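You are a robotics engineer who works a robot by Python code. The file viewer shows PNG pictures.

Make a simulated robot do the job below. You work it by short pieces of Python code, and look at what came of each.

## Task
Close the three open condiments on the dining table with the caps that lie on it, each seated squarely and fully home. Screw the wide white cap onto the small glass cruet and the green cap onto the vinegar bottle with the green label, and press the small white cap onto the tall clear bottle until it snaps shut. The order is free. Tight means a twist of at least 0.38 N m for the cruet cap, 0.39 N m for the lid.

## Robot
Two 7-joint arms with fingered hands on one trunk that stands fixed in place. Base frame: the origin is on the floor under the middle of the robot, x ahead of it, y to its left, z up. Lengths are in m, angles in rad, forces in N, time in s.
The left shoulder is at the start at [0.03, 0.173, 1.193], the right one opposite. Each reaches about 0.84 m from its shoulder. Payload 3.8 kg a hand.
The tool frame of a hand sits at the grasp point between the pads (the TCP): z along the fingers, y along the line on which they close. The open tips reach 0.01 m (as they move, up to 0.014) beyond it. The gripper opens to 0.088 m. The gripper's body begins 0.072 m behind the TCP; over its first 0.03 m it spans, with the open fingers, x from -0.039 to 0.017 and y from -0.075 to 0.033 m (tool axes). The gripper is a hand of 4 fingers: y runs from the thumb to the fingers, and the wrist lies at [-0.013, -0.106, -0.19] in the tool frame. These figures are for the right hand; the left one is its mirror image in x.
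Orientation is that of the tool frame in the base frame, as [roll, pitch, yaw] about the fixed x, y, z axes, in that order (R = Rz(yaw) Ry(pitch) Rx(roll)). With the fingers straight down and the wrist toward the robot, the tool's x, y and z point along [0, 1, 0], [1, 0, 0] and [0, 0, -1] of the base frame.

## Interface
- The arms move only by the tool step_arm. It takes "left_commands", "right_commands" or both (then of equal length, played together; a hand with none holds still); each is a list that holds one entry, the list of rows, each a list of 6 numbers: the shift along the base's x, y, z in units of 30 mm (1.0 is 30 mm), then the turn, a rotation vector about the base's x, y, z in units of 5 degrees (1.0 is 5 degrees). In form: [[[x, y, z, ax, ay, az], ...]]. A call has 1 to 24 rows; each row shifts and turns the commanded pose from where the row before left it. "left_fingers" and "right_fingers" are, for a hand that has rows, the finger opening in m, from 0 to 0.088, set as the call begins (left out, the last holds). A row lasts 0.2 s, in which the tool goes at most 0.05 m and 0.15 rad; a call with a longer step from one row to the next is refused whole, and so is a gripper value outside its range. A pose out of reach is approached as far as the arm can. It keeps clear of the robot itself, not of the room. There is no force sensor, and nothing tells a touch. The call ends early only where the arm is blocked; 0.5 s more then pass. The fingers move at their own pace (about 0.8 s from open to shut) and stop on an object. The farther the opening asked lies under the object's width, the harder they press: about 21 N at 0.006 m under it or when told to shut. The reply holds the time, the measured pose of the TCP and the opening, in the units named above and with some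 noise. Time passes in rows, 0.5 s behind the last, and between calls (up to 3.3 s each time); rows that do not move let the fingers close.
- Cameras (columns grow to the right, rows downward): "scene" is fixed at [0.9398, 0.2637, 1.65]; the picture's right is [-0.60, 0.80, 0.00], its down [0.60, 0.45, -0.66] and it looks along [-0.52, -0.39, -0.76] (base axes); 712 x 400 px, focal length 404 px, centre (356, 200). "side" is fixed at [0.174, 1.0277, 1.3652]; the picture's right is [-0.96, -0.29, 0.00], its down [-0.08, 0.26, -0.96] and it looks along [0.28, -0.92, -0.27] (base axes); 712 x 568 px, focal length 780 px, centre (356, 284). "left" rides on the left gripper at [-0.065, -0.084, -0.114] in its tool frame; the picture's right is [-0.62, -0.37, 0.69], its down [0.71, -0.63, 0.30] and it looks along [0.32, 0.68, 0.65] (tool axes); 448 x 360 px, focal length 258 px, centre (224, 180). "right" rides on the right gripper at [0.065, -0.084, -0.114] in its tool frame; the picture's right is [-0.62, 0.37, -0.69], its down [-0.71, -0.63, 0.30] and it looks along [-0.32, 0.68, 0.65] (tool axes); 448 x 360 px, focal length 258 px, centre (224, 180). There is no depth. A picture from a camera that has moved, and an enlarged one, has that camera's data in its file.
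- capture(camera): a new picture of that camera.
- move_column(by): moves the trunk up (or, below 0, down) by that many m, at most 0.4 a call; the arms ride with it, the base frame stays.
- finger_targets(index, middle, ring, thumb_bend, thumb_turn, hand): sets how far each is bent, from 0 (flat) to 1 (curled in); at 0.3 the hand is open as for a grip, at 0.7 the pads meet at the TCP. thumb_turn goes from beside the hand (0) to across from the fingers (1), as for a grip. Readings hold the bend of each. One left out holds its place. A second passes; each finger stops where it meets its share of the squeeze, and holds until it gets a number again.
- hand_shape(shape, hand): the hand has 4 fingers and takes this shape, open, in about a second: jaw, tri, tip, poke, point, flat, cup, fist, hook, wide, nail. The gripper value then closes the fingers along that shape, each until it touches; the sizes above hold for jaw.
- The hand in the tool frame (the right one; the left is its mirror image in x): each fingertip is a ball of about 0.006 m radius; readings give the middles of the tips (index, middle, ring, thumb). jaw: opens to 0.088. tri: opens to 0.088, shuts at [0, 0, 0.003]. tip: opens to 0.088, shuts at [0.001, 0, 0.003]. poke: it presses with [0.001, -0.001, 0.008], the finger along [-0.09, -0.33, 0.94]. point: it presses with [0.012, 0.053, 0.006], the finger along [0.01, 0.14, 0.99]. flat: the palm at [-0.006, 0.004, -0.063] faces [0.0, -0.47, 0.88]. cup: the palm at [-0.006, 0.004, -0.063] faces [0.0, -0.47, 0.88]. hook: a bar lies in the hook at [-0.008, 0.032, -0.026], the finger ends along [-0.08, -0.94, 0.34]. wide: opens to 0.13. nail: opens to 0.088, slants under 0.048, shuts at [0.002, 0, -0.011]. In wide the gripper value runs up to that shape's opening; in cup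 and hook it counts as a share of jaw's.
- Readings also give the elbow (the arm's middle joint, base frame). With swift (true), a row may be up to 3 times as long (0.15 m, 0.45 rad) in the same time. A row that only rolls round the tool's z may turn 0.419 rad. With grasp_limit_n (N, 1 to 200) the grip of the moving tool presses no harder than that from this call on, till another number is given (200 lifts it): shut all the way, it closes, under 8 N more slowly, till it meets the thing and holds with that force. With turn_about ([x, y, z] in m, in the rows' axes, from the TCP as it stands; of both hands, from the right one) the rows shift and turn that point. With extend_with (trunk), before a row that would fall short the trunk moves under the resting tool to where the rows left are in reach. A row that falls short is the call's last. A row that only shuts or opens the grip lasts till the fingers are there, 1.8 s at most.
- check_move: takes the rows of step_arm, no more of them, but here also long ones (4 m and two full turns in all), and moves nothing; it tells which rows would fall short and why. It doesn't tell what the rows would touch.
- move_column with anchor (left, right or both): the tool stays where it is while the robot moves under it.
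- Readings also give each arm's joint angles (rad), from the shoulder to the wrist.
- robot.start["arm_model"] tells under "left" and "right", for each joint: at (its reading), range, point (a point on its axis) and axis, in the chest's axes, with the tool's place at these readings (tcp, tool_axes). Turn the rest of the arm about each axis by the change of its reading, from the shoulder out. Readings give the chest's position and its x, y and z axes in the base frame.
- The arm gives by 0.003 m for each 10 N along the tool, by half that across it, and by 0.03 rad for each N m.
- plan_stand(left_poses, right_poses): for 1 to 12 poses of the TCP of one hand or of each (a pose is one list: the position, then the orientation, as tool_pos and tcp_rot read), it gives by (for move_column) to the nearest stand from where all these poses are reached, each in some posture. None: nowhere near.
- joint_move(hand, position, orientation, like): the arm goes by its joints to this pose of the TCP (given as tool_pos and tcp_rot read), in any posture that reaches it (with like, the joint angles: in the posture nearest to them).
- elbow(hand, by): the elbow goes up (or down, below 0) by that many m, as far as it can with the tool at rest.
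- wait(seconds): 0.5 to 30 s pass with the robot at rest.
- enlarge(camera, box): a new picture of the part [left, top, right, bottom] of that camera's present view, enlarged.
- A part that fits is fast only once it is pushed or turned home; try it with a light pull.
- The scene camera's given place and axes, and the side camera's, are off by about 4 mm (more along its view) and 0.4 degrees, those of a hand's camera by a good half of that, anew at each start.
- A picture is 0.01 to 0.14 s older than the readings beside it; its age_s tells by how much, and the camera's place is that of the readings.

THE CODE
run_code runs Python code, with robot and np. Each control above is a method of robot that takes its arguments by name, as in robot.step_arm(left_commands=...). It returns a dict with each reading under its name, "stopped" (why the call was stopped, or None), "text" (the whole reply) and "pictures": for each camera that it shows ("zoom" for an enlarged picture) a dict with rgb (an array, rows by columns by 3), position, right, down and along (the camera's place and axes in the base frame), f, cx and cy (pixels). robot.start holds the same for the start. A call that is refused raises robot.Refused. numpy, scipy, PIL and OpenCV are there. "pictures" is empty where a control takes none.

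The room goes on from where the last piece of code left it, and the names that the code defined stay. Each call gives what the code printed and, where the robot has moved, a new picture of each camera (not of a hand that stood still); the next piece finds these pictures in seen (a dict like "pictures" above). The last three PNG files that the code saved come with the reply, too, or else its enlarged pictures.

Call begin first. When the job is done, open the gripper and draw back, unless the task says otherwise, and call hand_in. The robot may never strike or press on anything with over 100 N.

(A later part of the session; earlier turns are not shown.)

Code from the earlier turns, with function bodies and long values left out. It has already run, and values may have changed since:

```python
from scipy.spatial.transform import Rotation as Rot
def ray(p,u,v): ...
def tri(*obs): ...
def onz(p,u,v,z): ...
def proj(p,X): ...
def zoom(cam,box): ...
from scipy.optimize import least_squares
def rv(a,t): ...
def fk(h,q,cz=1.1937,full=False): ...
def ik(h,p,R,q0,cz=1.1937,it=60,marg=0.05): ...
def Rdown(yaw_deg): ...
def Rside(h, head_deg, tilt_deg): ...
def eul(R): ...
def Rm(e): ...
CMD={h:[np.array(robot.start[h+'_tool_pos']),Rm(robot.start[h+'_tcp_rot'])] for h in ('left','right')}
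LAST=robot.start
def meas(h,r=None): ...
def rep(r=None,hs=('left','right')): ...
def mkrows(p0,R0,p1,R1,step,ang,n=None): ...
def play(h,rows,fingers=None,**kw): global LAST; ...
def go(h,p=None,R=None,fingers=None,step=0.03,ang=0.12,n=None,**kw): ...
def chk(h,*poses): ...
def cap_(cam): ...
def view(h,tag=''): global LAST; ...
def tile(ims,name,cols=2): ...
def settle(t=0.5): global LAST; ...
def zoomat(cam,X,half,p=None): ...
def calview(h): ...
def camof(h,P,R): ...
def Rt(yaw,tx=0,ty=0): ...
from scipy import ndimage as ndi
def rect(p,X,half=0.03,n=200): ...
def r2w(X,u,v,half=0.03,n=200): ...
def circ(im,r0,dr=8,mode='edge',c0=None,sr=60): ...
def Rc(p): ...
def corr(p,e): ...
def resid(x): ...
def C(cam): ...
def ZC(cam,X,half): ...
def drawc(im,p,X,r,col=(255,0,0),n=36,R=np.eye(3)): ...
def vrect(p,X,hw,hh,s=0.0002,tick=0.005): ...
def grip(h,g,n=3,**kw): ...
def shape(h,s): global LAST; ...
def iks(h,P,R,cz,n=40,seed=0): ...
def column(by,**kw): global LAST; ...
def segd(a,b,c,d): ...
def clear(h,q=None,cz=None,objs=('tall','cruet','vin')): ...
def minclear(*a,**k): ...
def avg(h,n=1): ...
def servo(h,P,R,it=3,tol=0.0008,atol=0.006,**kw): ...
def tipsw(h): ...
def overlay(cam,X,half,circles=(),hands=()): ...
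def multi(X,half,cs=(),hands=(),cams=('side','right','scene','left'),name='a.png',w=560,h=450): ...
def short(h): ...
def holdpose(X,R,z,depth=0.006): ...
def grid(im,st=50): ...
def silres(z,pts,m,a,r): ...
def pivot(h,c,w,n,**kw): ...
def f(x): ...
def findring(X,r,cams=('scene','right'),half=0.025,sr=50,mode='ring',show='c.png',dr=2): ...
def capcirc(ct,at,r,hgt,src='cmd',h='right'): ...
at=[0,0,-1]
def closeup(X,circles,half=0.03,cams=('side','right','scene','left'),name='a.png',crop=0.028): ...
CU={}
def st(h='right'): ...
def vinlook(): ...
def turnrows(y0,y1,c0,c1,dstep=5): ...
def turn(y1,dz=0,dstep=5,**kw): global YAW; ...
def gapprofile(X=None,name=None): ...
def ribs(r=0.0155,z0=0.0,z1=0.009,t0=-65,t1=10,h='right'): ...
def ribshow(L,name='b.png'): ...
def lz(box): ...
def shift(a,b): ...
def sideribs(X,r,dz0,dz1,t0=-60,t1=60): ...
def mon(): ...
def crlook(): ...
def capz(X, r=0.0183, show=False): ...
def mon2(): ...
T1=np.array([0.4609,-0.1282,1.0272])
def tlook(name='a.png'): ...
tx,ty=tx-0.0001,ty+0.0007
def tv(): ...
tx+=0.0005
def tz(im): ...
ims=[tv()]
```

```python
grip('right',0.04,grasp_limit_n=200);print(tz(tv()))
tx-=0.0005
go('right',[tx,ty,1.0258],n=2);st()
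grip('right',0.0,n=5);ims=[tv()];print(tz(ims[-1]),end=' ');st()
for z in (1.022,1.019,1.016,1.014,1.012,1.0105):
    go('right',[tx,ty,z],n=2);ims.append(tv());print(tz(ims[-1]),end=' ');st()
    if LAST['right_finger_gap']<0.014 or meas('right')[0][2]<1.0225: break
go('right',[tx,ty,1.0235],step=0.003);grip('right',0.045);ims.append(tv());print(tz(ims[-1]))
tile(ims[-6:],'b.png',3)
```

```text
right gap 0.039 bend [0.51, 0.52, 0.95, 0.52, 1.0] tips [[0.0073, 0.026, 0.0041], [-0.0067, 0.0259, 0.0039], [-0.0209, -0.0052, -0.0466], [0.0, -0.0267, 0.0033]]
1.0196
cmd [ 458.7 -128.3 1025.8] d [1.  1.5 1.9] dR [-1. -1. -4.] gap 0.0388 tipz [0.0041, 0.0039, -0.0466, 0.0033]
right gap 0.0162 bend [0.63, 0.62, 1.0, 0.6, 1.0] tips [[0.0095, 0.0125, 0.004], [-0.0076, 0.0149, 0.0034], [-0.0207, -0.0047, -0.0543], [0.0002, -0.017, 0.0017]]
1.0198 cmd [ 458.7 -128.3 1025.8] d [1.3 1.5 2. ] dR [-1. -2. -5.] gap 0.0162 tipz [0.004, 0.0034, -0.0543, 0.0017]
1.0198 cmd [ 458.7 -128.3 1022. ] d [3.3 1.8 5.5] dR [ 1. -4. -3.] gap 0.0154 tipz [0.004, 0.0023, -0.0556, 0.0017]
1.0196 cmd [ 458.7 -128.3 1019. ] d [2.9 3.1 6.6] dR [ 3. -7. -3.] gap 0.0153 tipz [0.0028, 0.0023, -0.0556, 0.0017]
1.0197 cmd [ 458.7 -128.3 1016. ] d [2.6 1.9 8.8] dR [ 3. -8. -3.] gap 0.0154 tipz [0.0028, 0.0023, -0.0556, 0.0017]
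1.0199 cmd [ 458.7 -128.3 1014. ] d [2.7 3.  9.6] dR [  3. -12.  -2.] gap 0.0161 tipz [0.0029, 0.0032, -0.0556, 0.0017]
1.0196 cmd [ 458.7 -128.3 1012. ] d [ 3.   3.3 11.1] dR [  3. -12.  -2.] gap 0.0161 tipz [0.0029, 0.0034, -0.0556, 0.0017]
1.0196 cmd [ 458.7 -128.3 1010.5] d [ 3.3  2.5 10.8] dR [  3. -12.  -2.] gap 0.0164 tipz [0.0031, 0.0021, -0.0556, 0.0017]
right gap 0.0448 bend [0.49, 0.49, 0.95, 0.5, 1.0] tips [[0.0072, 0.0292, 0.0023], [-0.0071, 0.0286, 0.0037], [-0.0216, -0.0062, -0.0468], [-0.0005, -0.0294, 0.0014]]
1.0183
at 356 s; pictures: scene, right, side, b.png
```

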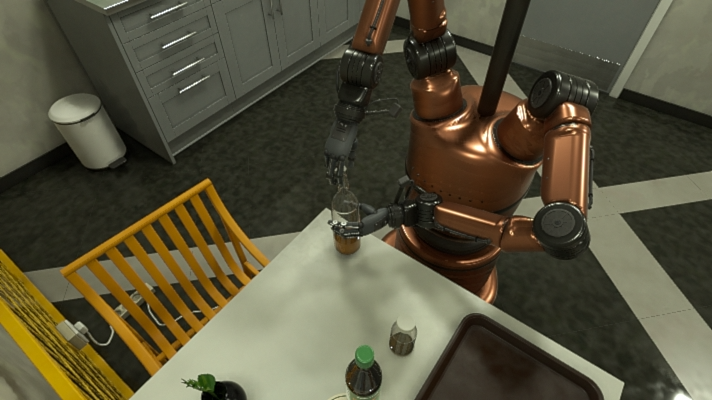

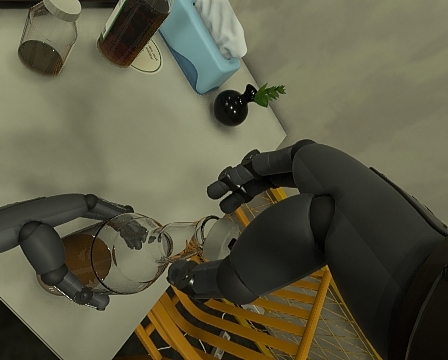

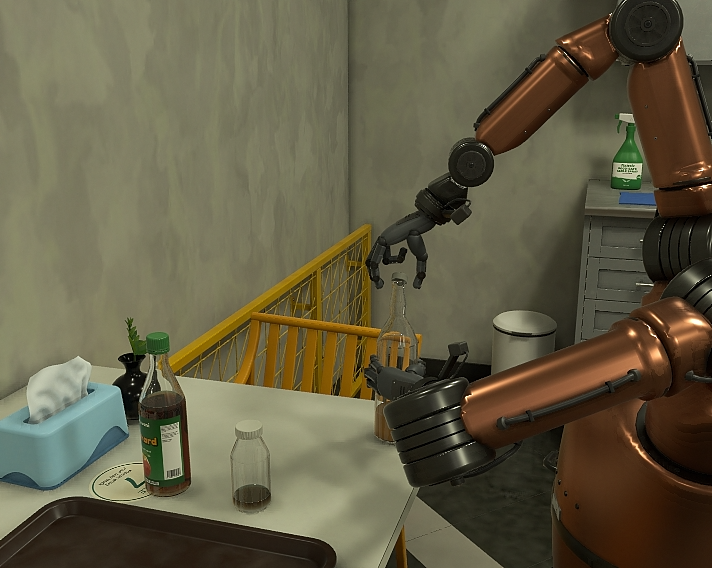

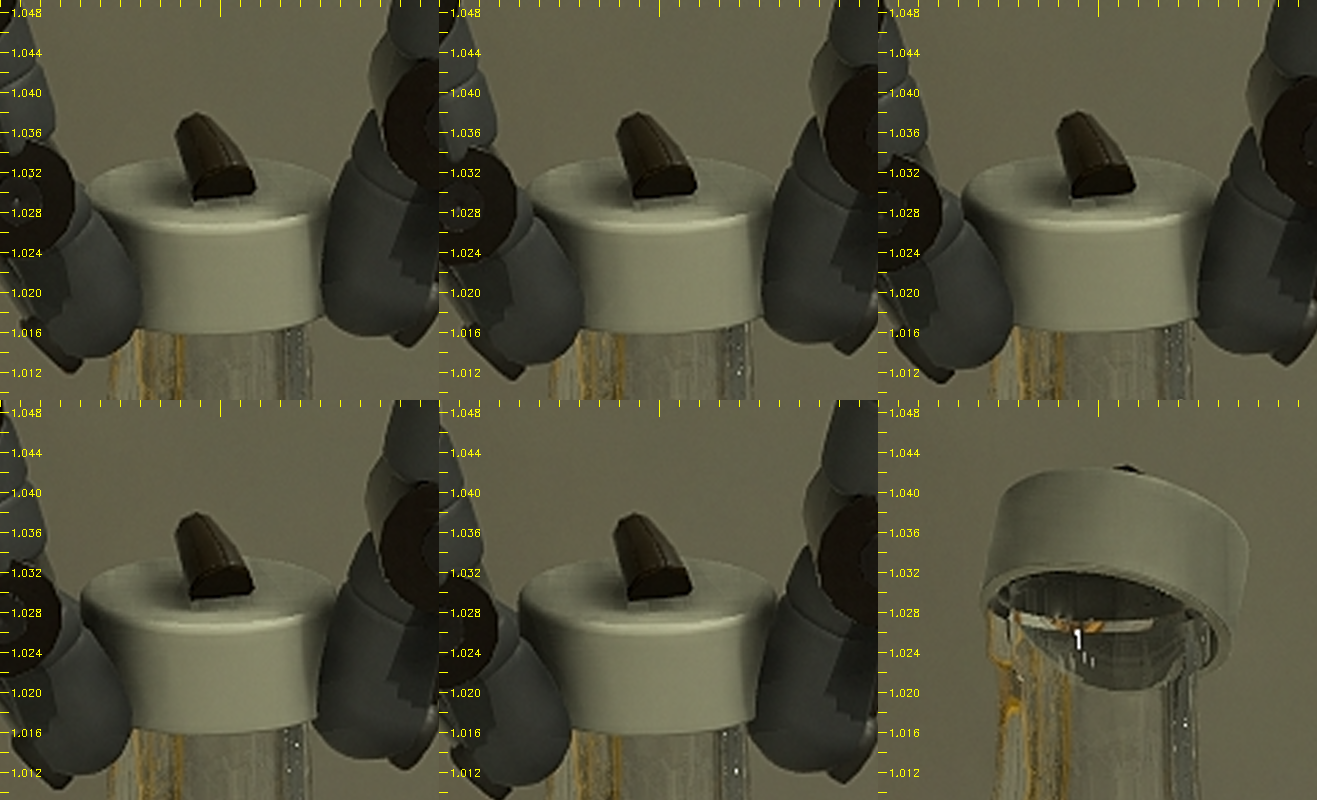

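```python
st();print(LAST['right_fingertips'])
closeup(T1+[0,-0.003,0.002],[(T1,0.011,(0,255,255))],crop=0.026,cams=('side','right','scene'))
```

```text
cmd [ 458.7 -128.3 1023.5] d [2.5 2.2 1.9] dR [ 1. -1. -4.] gap 0.0448 tipz [0.0023, 0.0037, -0.0468, 0.0014]
[[0.0072, 0.0292, 0.0023], [-0.0071, 0.0286, 0.0037], [-0.0216, -0.0062, -0.0468], [-0.0005, -0.0294, 0.0014]]
at 356 s; pictures: a.png
```

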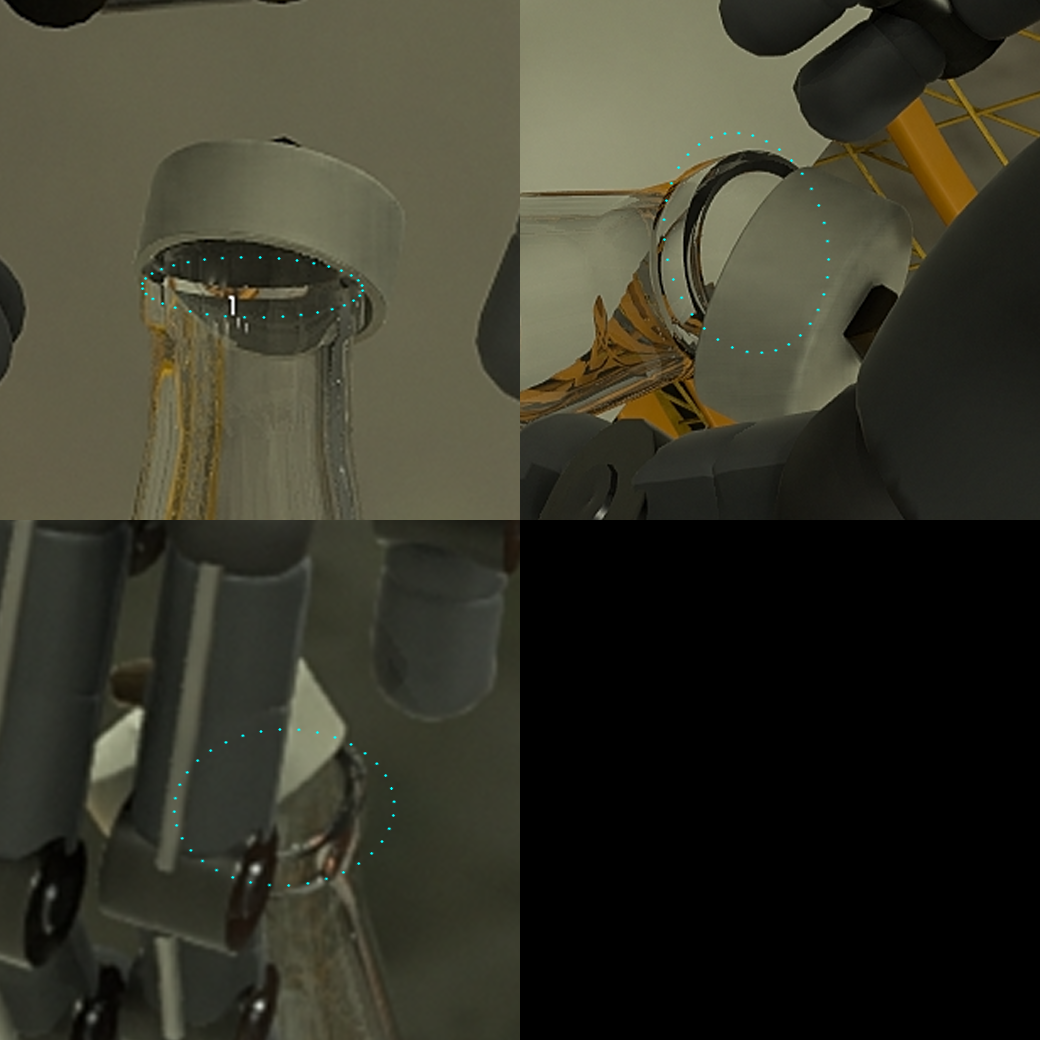

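```python
def frame(a):
    a=a/np.linalg.norm(a);x=np.cross([0,1,0],a);x/=np.linalg.norm(x);return np.c_[x,np.cross(a,x),a]
TH=np.linspace(0,2*np.pi,720)
def cres(q,c,Q,r,pts):
    uv=proj(q,c+np.c_[r*np.cos(TH),r*np.sin(TH),0*TH]@Q.T);a,b=uv[:-1],uv[1:];out=[]
    for p in pts:
        t=(((p-a)*(b-a)).sum(1)/((b-a)**2).sum(1)).clip(0,1);out.append(np.linalg.norm(a+t[:,None]*(b-a)-p,axis=1).min())
    return out
Q0={k:dict(v) for k,v in CU.items()}
obs=dict(side=dict(b=[(138,262),(160,243),(200,234),(240,233),(290,240),(330,254),(365,278),(384,303),(380,325)],t=[(165,156),(190,144),(230,139),(320,152),(380,183)],s=[(140,240),(152,180),(390,295),(404,228)]),
 right=dict(b=[(250,195),(220,240),(195,290),(180,340),(175,385)],t=[(391,240),(390,272)],s=[(310,171),(370,200)]),
 scene=dict(b=[(338,232),(320,250),(282,277)],t=[],s=[(310,150),(340,198)]))
def f(x):
    a=np.array([x[3],x[4],1]);Q=frame(a);out=[]
    for j,(k,o) in enumerate(obs.items()):
        q=Q0[k];c=x[:3]+(x[5:8] if k=='right' else 0)
        out+=cres(q,c,Q,0.0129,np.array(o['b'],float))+cres(q,c+Q[:,2]*0.0105,Q,0.0125,np.array(o['t'],float))+list(np.array(silres(q,o['s'],c,Q[:,2],0.013))*1e4)
    return np.r_[out,x[5:8]/0.0003]
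o3=least_squares(f,np.r_[T1+[-0.001,-0.006,0],-0.15,-0.8,0,0,0],x_scale=[1e-3]*3+[.05]*2+[1e-3]*3,loss='soft_l1',f_scale=2)
cb=o3.x[:3];Qc=frame(np.array([o3.x[3],o3.x[4],1]));ac=Qc[:,2];print(cb,ac,np.degrees(np.arccos(ac[2])),o3.x[5:],o3.fun.round(1))
T2=np.array([0.4612,-0.1312,1.0272])
closeup(T1+[0,-0.003,0.002],[(T2,0.011,(0,255,255)),(cb,0.013,(255,255,0),36,Qc),(cb+ac*0.0105,0.0125,(255,0,0),36,Qc)],crop=0.026,cams=('side','right','scene'))
```

```text
[ 0.4614 -0.1338  1.0254] [-0.0225 -0.6633  0.748 ] 41.58334083080032 [-0.0006  0.0002 -0.0003] [ 3.2  4.4  3.3  1.1  1.5  1.8  0.9  1.7  1.9  1.8  0.4  0.3  0.5  0.5
 -1.7 -0.4 -1.8 -2.   0.5  0.9  0.5  0.3  2.   1.6  2.4  2.3 -0.7  0.6
  0.5  4.3  1.   0.3 -2.2  0.7 -1. ]
at 356 s; pictures: a.png
```

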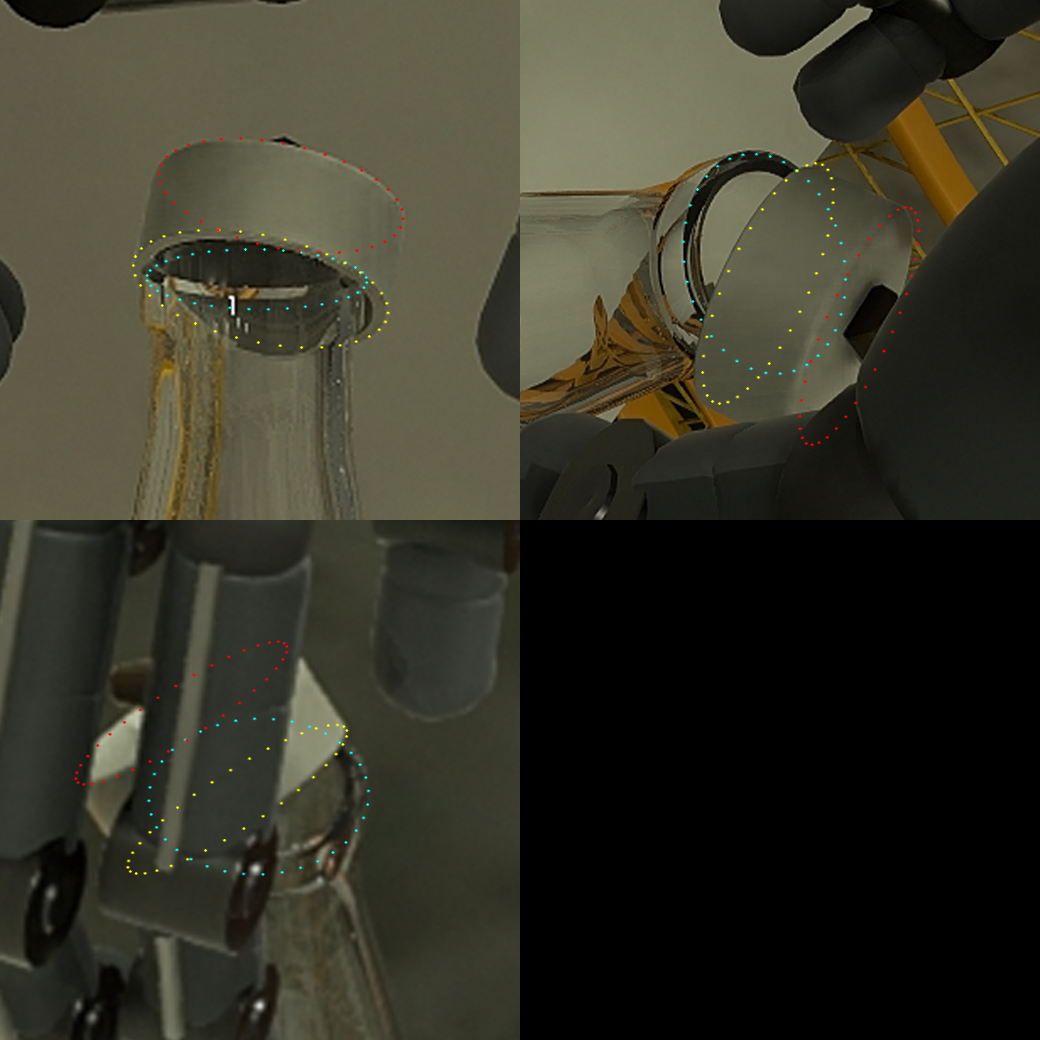

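```python
zt=-ac;yt=np.array([1.,0,0]);yt-=zt*(yt@zt);yt/=np.linalg.norm(yt);Rt2=np.c_[np.cross(yt,zt),yt,zt]
Pc=cb+ac*0.0105-ac*0.0005
bias=np.array([0.0018,0.0012,0.0015])
chk('right',(CMD['right'][0]+[0,0,0.04],CMD['right'][1]),(Pc+ac*0.04-bias,Rt2),(Pc-bias,Rt2))
go('right',CMD['right'][0]+[0,0,0.04],step=0.008)
go('right',Pc+ac*0.04-bias,Rt2,ang=0.08);go('right',Pc+ac*0.012-bias,step=0.007);settle();st()
p,R=meas('right');print('cap top in tool',R.T@(cb+ac*0.0105-p))
capc=[(cb,0.013,(255,255,0),36,Qc),(cb+ac*0.0105,0.0125,(255,0,0),36,Qc)]
multi(Pc,0.04,capc,['right'],cams=('side','right','scene'))
```

```text
every row is in reach
right fingertips at the last pose, as now bent (base frame): [[0.491, -0.133, 1.036], [0.491, -0.144, 1.027], [0.454, -0.187, 1.054], [0.432, -0.138, 1.031]]
cmd [ 459.1 -149.6 1040.4] d [2.2 2.  2.2] dR [3. 4. 0.] gap 0.0448 tipz [0.0023, 0.0037, -0.0468, 0.0014]
cap top in tool [-0.0011 -0.0003  0.0115]
at 362 s; pictures: scene, right, side, a.png
```

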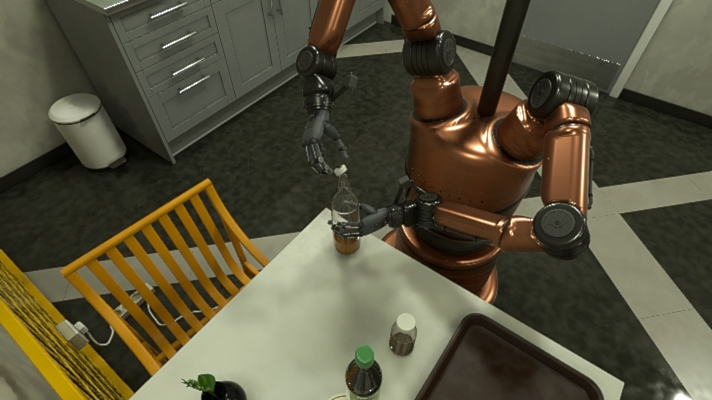

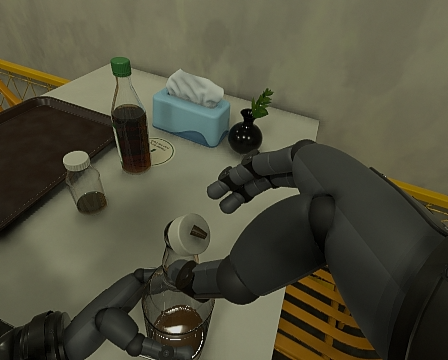

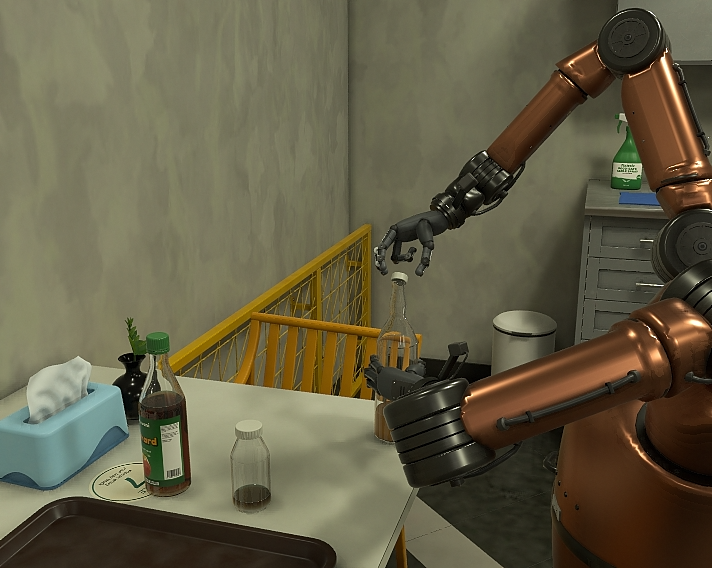

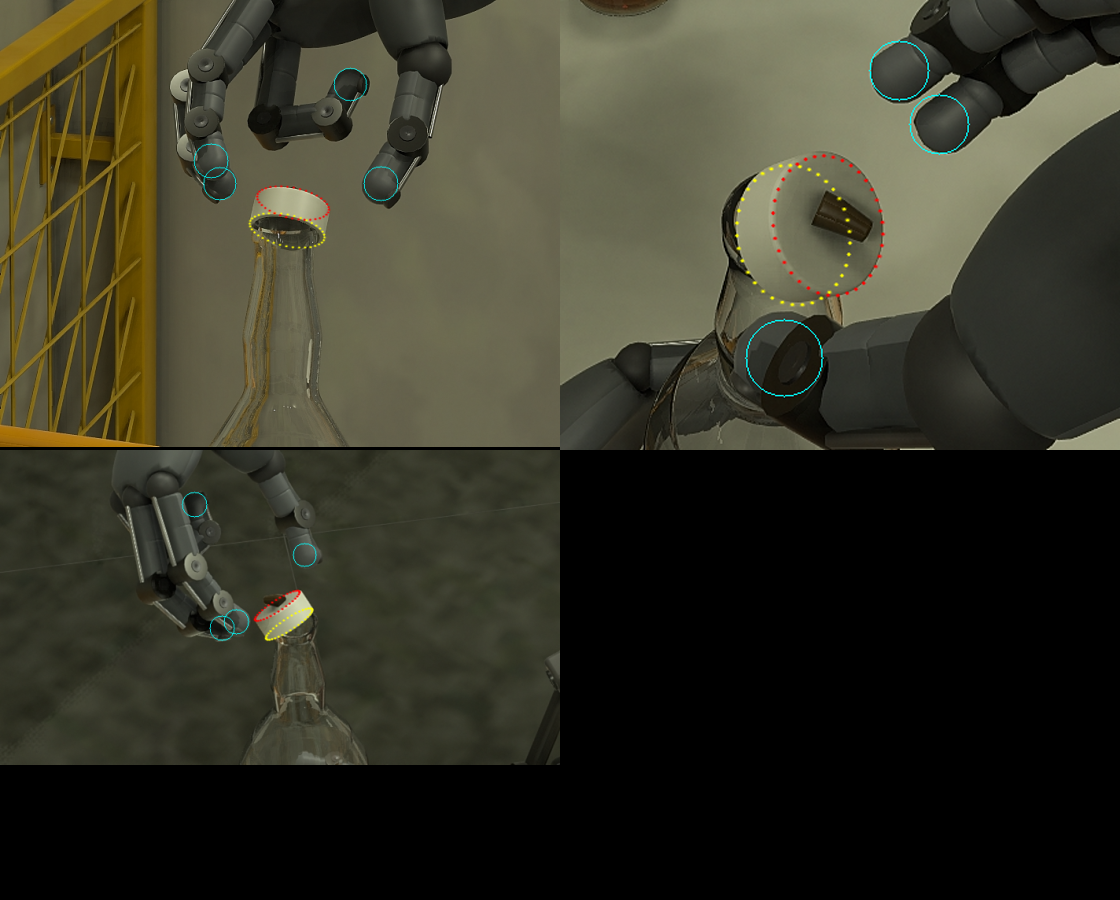

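```python
go('right',CMD['right'][0]+Rt2@[-0.0007,0.0004,0.0118],step=0.004);grip('right',0.033);st()
p,R=meas('right');print('cap top in tool',R.T@(cb+ac*0.0105-p))
closeup(Pc,capc,crop=0.03,cams=('side','right','scene'))
```

```text
right gap 0.0326 bend [0.54, 0.55, 0.95, 0.55, 1.0] tips [[0.0074, 0.0233, 0.0046], [-0.007, 0.0215, 0.003], [-0.0216, -0.0062, -0.0468], [-0.0003, -0.0242, 0.0033]]
cmd [ 459.8 -142.3 1031.1] d [2.5 0.2 3.2] dR [3. 4. 0.] gap 0.0326 tipz [0.0046, 0.003, -0.0468, 0.0033]
cap top in tool [ 0.0003 -0.0011  0.0016]
at 364 s; pictures: scene, right, side, a.png
```

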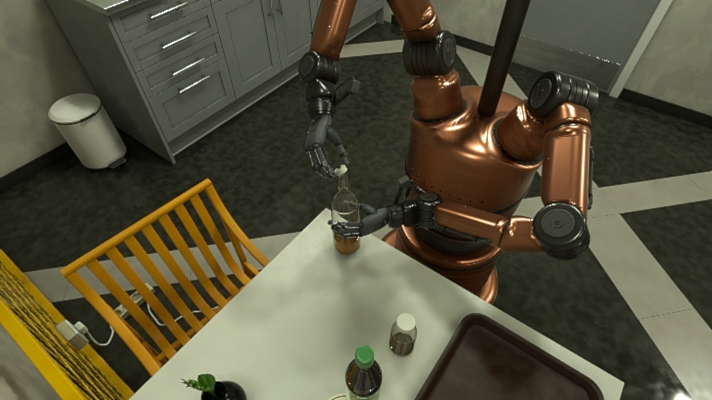

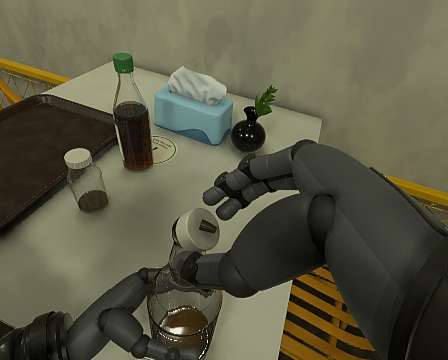

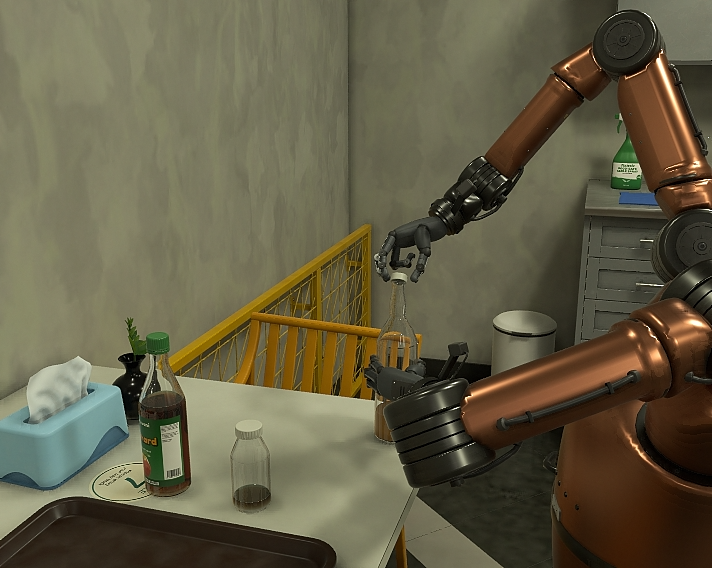

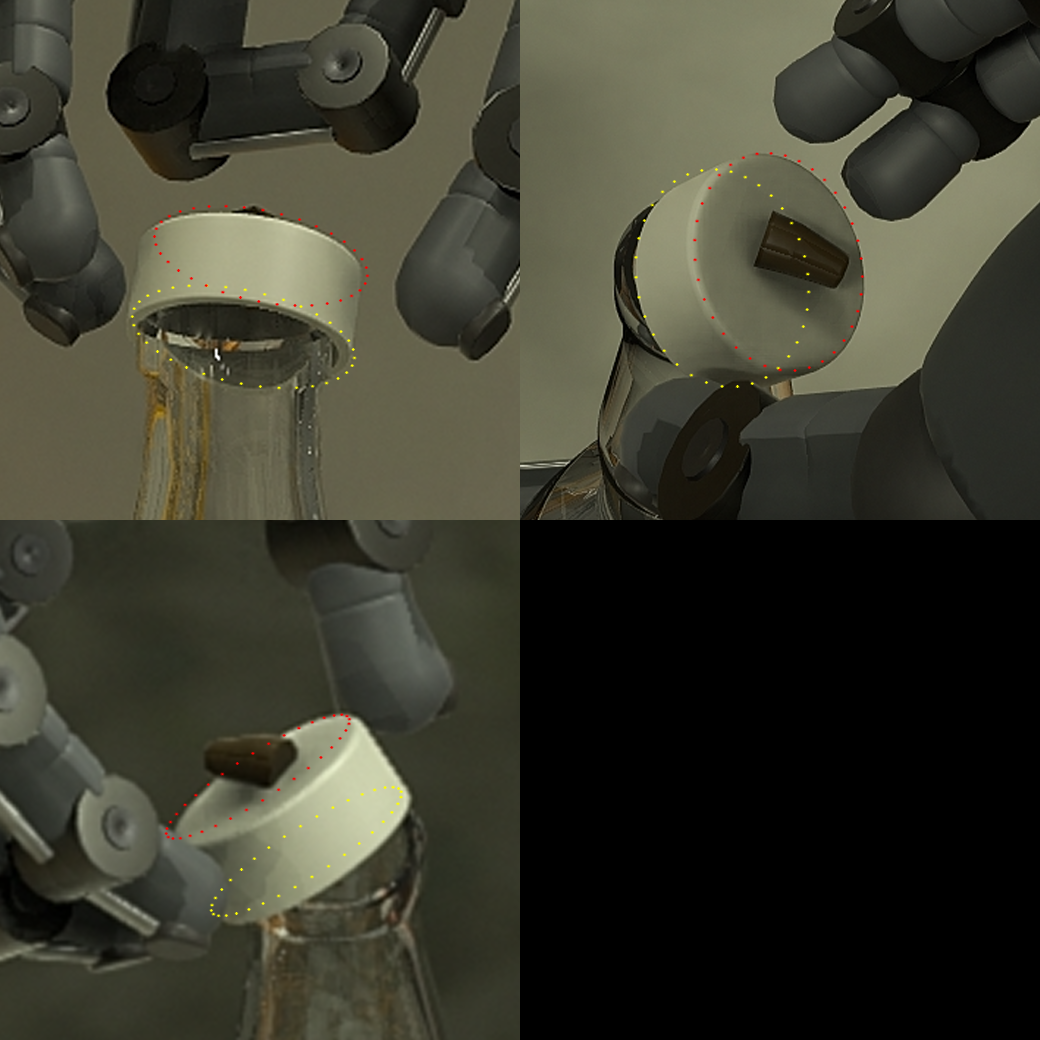

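```python
go('right',CMD['right'][0]+Rt2@[0.0003,0.0003,0.0015],n=1);grip('right',0.0,n=4,grasp_limit_n=8);st()
closeup(Pc,capcirc(np.array([0,-0.001,0.0]),at,0.013,0.0105,'m'),crop=0.03,cams=('side','right','scene'))
```

```text
right gap 0.0206 bend [0.61, 0.62, 0.99, 0.58, 1.0] tips [[0.0087, 0.0154, 0.0034], [-0.0065, 0.014, 0.003], [-0.0217, -0.0058, -0.0519], [-0.0004, -0.019, 0.0018]]
cmd [ 460.1 -141.1 1030.2] d [2.9 1.9 3.1] dR [3. 4. 0.] gap 0.0206 tipz [0.0034, 0.003, -0.0519, 0.0018]
at 367 s; pictures: scene, right, side, a.png
```

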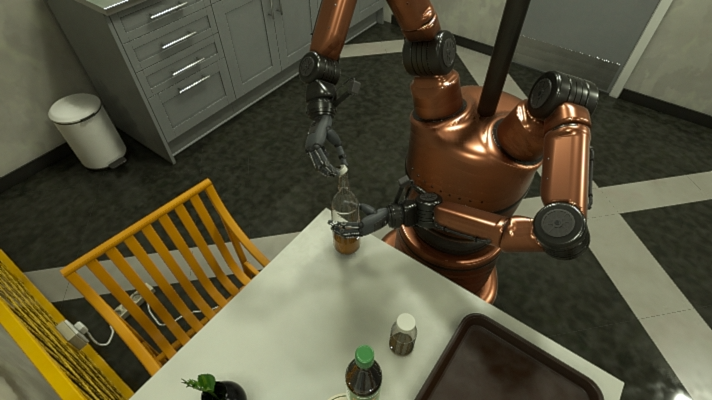

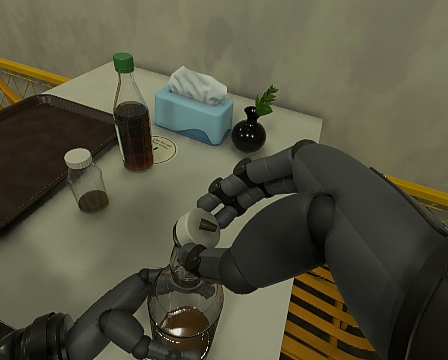

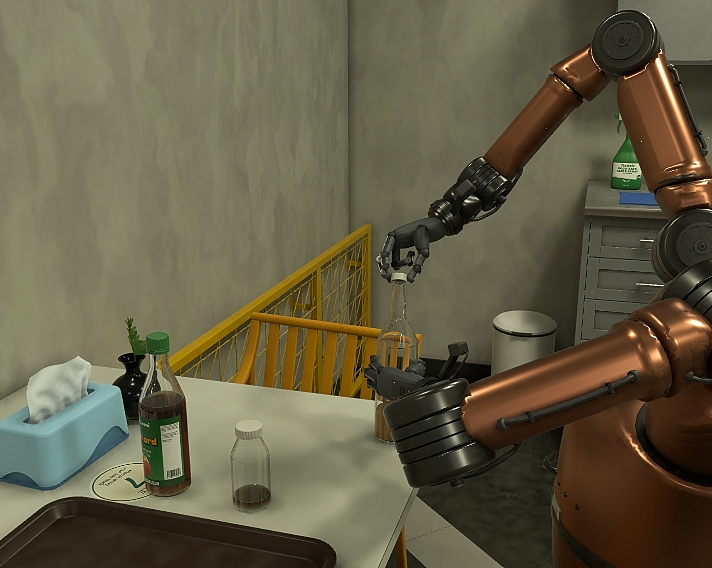

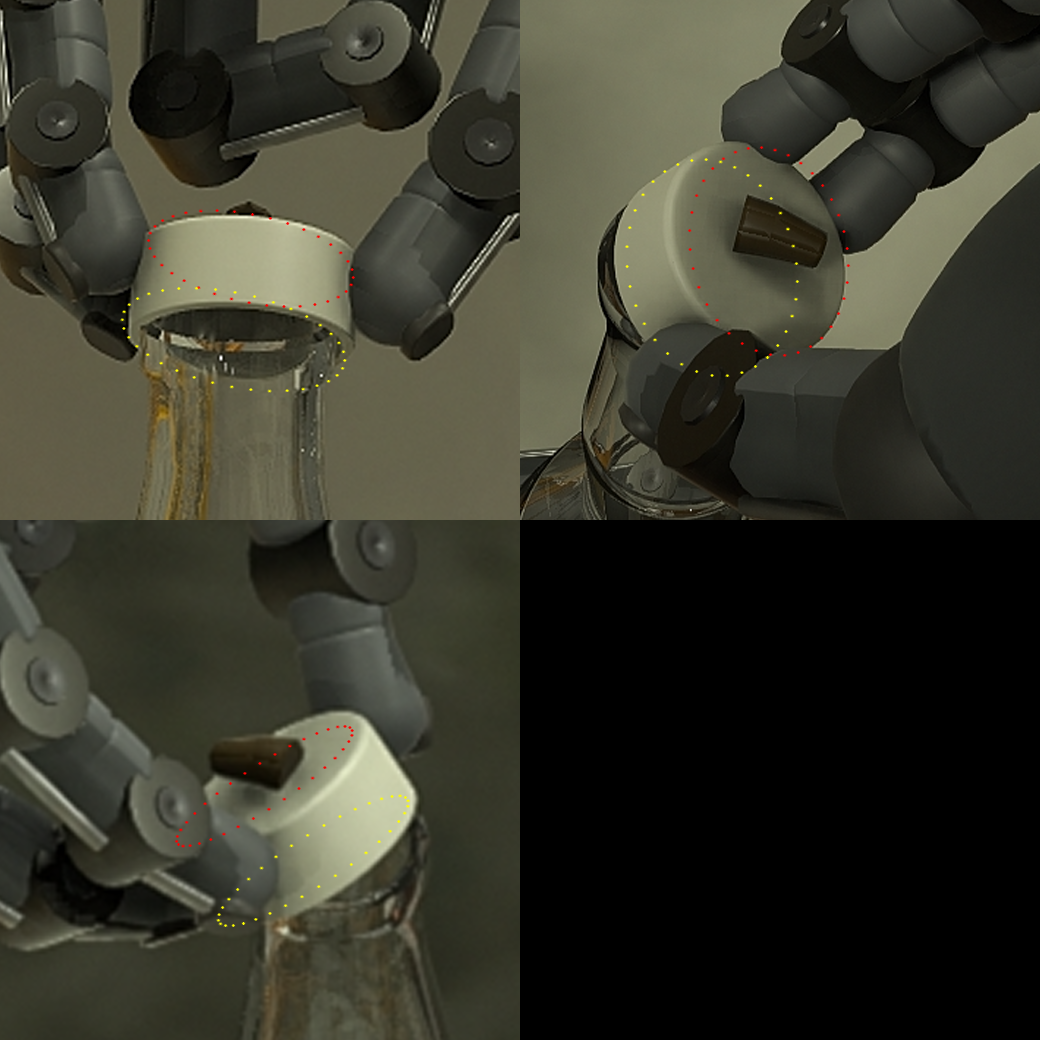

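```python
go('right',CMD['right'][0]+ac*0.008+[0,0,0.003],step=0.003);go('right',CMD['right'][0]+ac*0.012+[0,0,0.02],step=0.008);st()
go('right',[0.459,-0.131,1.065],Rdown(10),ang=0.08);settle();st()
grip('left',0.0,grasp_limit_n=3);grip('left',0.08);go('left',CMD['left'][0]+[0.001,0.001,0],n=1);grip('left',0.07);grip('left',0.0,n=5,grasp_limit_n=200)
T2=findring(T1,0.0098,('scene','side'),sr=30,show='c.png')
closeup(meas('right')[0]-[0,0,0.004],capcirc(np.array([0,-0.001,0.0]),at,0.013,0.0105,'m'),crop=0.024,cams=('side','right','scene'))
```

```text
cmd [ 459.7 -154.4 1068.1] d [0.5 1.3 1.9] dR [3. 4. 0.] gap 0.021 tipz [0.003, 0.003, -0.0557, 0.0018]
cmd [ 459. -131. 1065.] d [1.4 0.3 2.1] dR [ 1. -1. -4.] gap 0.0187 tipz [0.0037, 0.003, -0.0552, 0.0041]
left gap 0.0686 bend [0.32, 0.43, 0.43, 0.41, 0.99] tips [[-0.0054, 0.0469, 0.0026], [0.0089, 0.0357, 0.0029], [0.0232, 0.0367, 0.0001], [0.0002, -0.0364, 0.0026]]
left gap 0.0784 bend [0.32, 0.38, 0.37, 0.33, 0.98] tips [[-0.0055, 0.0461, 0.0029], [0.0091, 0.0424, 0.0032], [0.0233, 0.0416, 0.0002], [0.0012, -0.0471, 0.0018]]
left gap 0.0697 bend [0.38, 0.39, 0.39, 0.38, 0.99] tips [[-0.005, 0.0405, 0.0039], [0.009, 0.0409, 0.0028], [0.0233, 0.0412, -0.0006], [-0.0002, -0.0415, 0.0014]]
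left gap 0.0519 bend [0.46, 0.47, 0.45, 0.47, 0.99] tips [[-0.0047, 0.0338, 0.0027], [0.0102, 0.0324, 0.003], [0.023, 0.0336, 0.0], [0.0003, -0.0329, 0.0025]]
scene [ 0.4586 -0.1268  1.0272] 18.6
side [ 0.4601 -0.1258  1.0272] 20.5
tri (array([ 0.4597, -0.1261,  1.0277]), [0.0006, 0.0006])
at 378 s; pictures: scene, right, left, side, c.png, a.png
```

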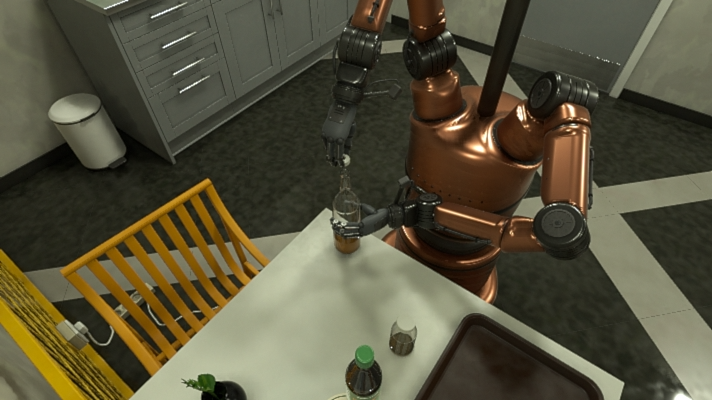

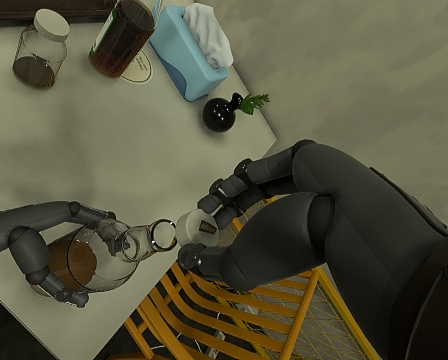

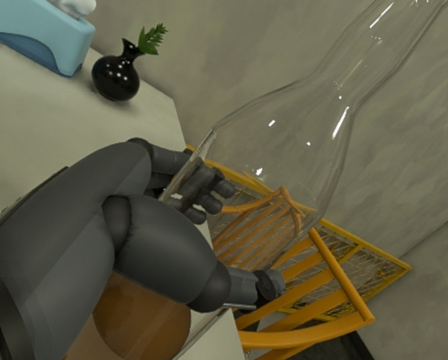

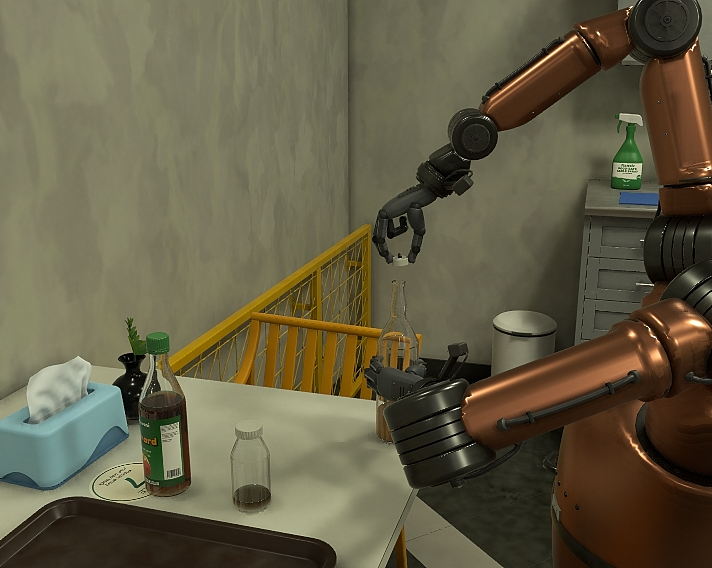

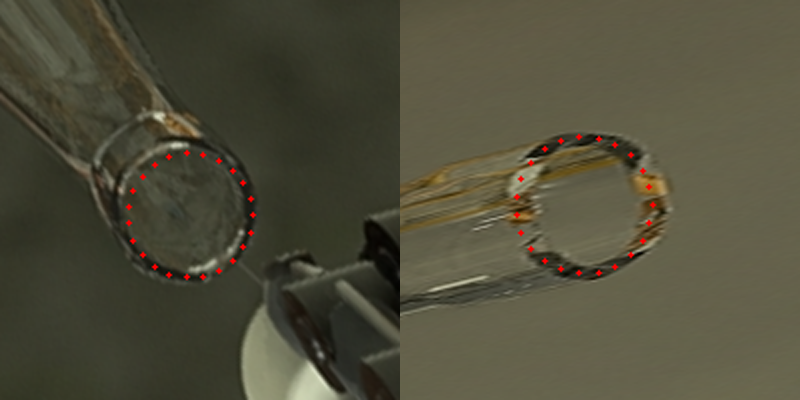

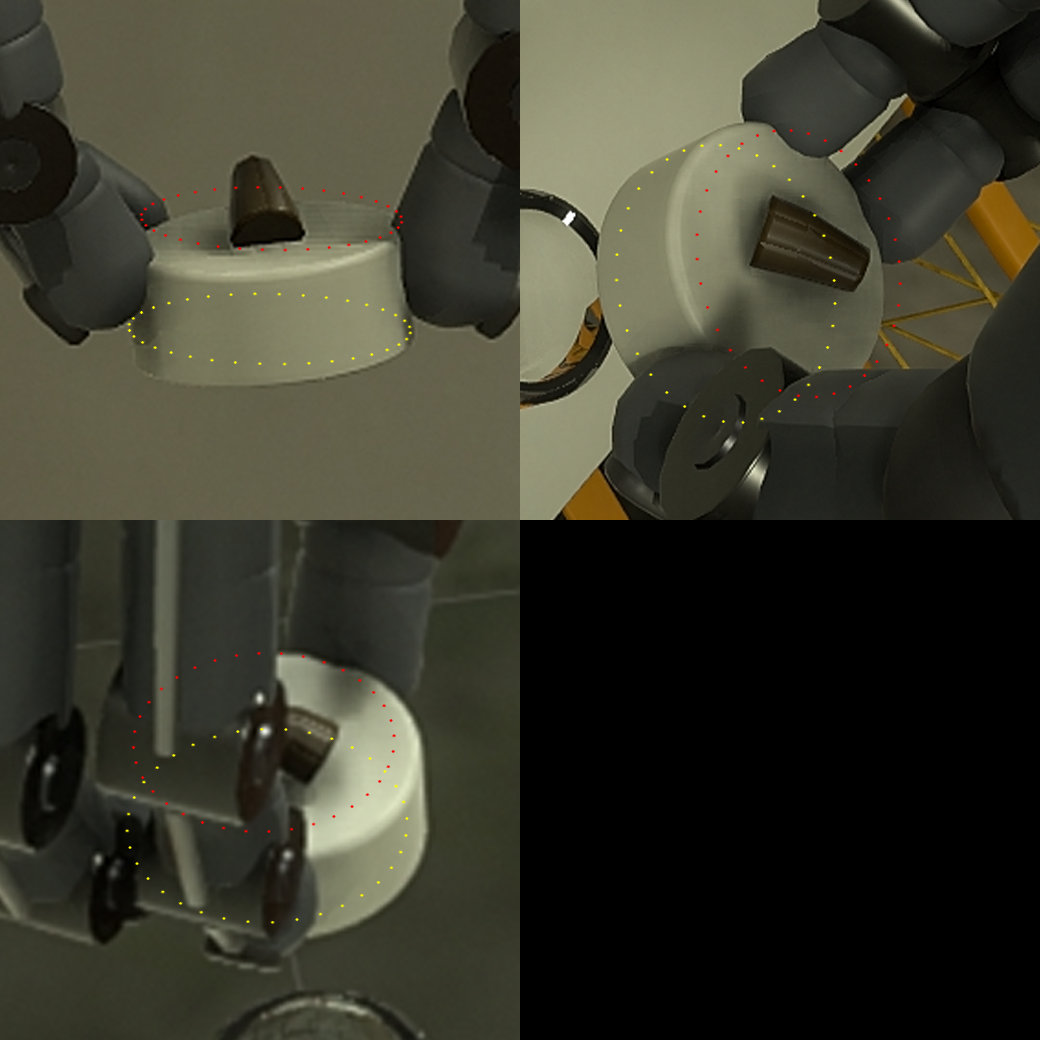

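```python
def fitcap(obs,c0,a0=(0,0)):
    Q0={k:dict(v) for k,v in CU.items()}
    def f(x):
        Q=frame(np.array([x[3],x[4],1]));out=[]
        for k,o in obs.items():
            q=Q0[k];c=x[:3]+(x[5:8] if k=='right' else 0)
            out+=cres(q,c,Q,0.0129,np.array(o['b'],float))+cres(q,c+Q[:,2]*0.0103,Q,0.0125,np.array(o['t'],float))+list(np.array(silres(q,o['s'],c,Q[:,2],0.013))*1e4)
        return np.r_[out,x[5:8]/0.0004]
    o=least_squares(f,np.r_[c0,a0,0,0,0],x_scale=[1e-3]*3+[.05]*2+[1e-3]*3,loss='soft_l1',f_scale=2)
    Q=frame(np.array([o.x[3],o.x[4],1]));print(o.x[:3],Q[:,2],np.degrees(np.arccos(Q[2,2])),o.x[5:],o.fun.round(1));return o.x[:3],Q
obs=dict(side=dict(b=[(140,372),(170,382),(220,386),(280,383),(340,374),(385,360),(408,345)],t=[(190,211),(215,204),(300,198),(350,202),(385,212)],s=[(135,350),(410,330)]),
 right=dict(b=[(115,172),(90,212),(78,265),(82,310),(100,355)],t=[(230,123),(362,290),(358,330)],s=[(145,155),(185,135)]),
 scene=dict(b=[(424,330),(405,365),(370,397),(325,415)],t=[(300,134),(400,185)],s=[(427,265),(428,295)]))
cb,Qc=fitcap(obs,meas('right')[0]+[0,0,-0.012],(0.1,0));ac=Qc[:,2]
CAPT=(CMD['right'][1].T@(cb-CMD['right'][0]),CMD['right'][1].T@ac);print(CAPT)
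closeup(meas('right')[0]-[0,0,0.004],[(cb,0.013,(255,255,0),36,Qc),(cb+ac*0.0103,0.0125,(255,0,0),36,Qc)],crop=0.024,cams=('side','right','scene'))
T3=findring(T2,0.0098,('right',),sr=20,show='c.png')
```

```text
[ 0.4584 -0.1294  1.0556] [0.0831 0.0592 0.9948] 5.857835959034174 [-0.0005 -0.0009 -0.0002] [ 5.6  3.3  0.8  0.7  0.3  0.   0.4  0.7  1.9  0.4  1.4  2.3 -1.4 -4.5
  1.2  2.5  1.   0.7  1.   1.4  1.2  0.3 -0.3 -1.   0.2  2.1  1.   0.9
  5.1  1.   0.9  1.  -1.3 -2.2 -0.4]
(array([ 0.0017, -0.0003,  0.0094]), array([ 0.0439,  0.0922, -0.9948]))
right [ 0.4586 -0.1257  1.0277] 19.7
at 378 s; pictures: a.png, c.png
```

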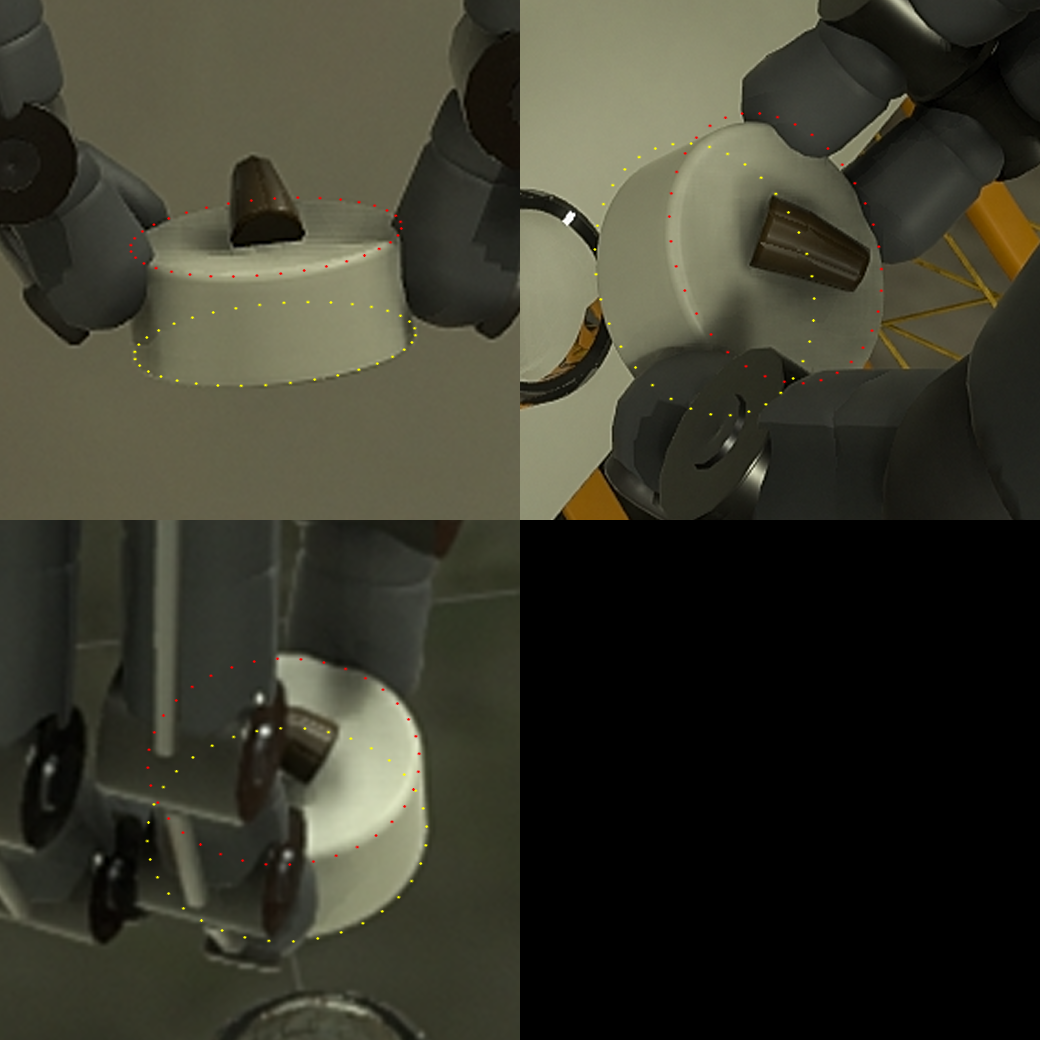

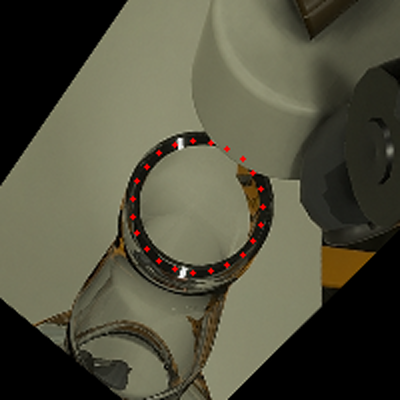

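```python
T1=np.array([0.4594,-0.1262,1.0274])
w=np.cross(ac,[0,0,1]);Rl=Rot.from_rotvec(w).as_matrix()@CMD['right'][1]
def capto(b,**k): go('right',np.array(b)-Rl@CAPT[0],Rl,**k)
capto(T1+[0,0,0.010],step=0.008);capto(T1+[0,0,0.003],n=2);st()
closeup(T1+[0,0,0.002],[(T1,0.011,(0,255,255)),(T1+[0,0,0.003],0.013,(255,255,0)),(T1+[0,0,0.0133],0.0125,(255,0,0))],crop=0.022,cams=('side','right','scene'))
```

```text
cmd [ 459.2 -128.4 1039.7] d [1.8 1.4 1.5] dR [-1. -4. -3.] gap 0.0172 tipz [0.0037, 0.0043, -0.0552, 0.0032]
at 380 s; pictures: scene, right, side, a.png
```

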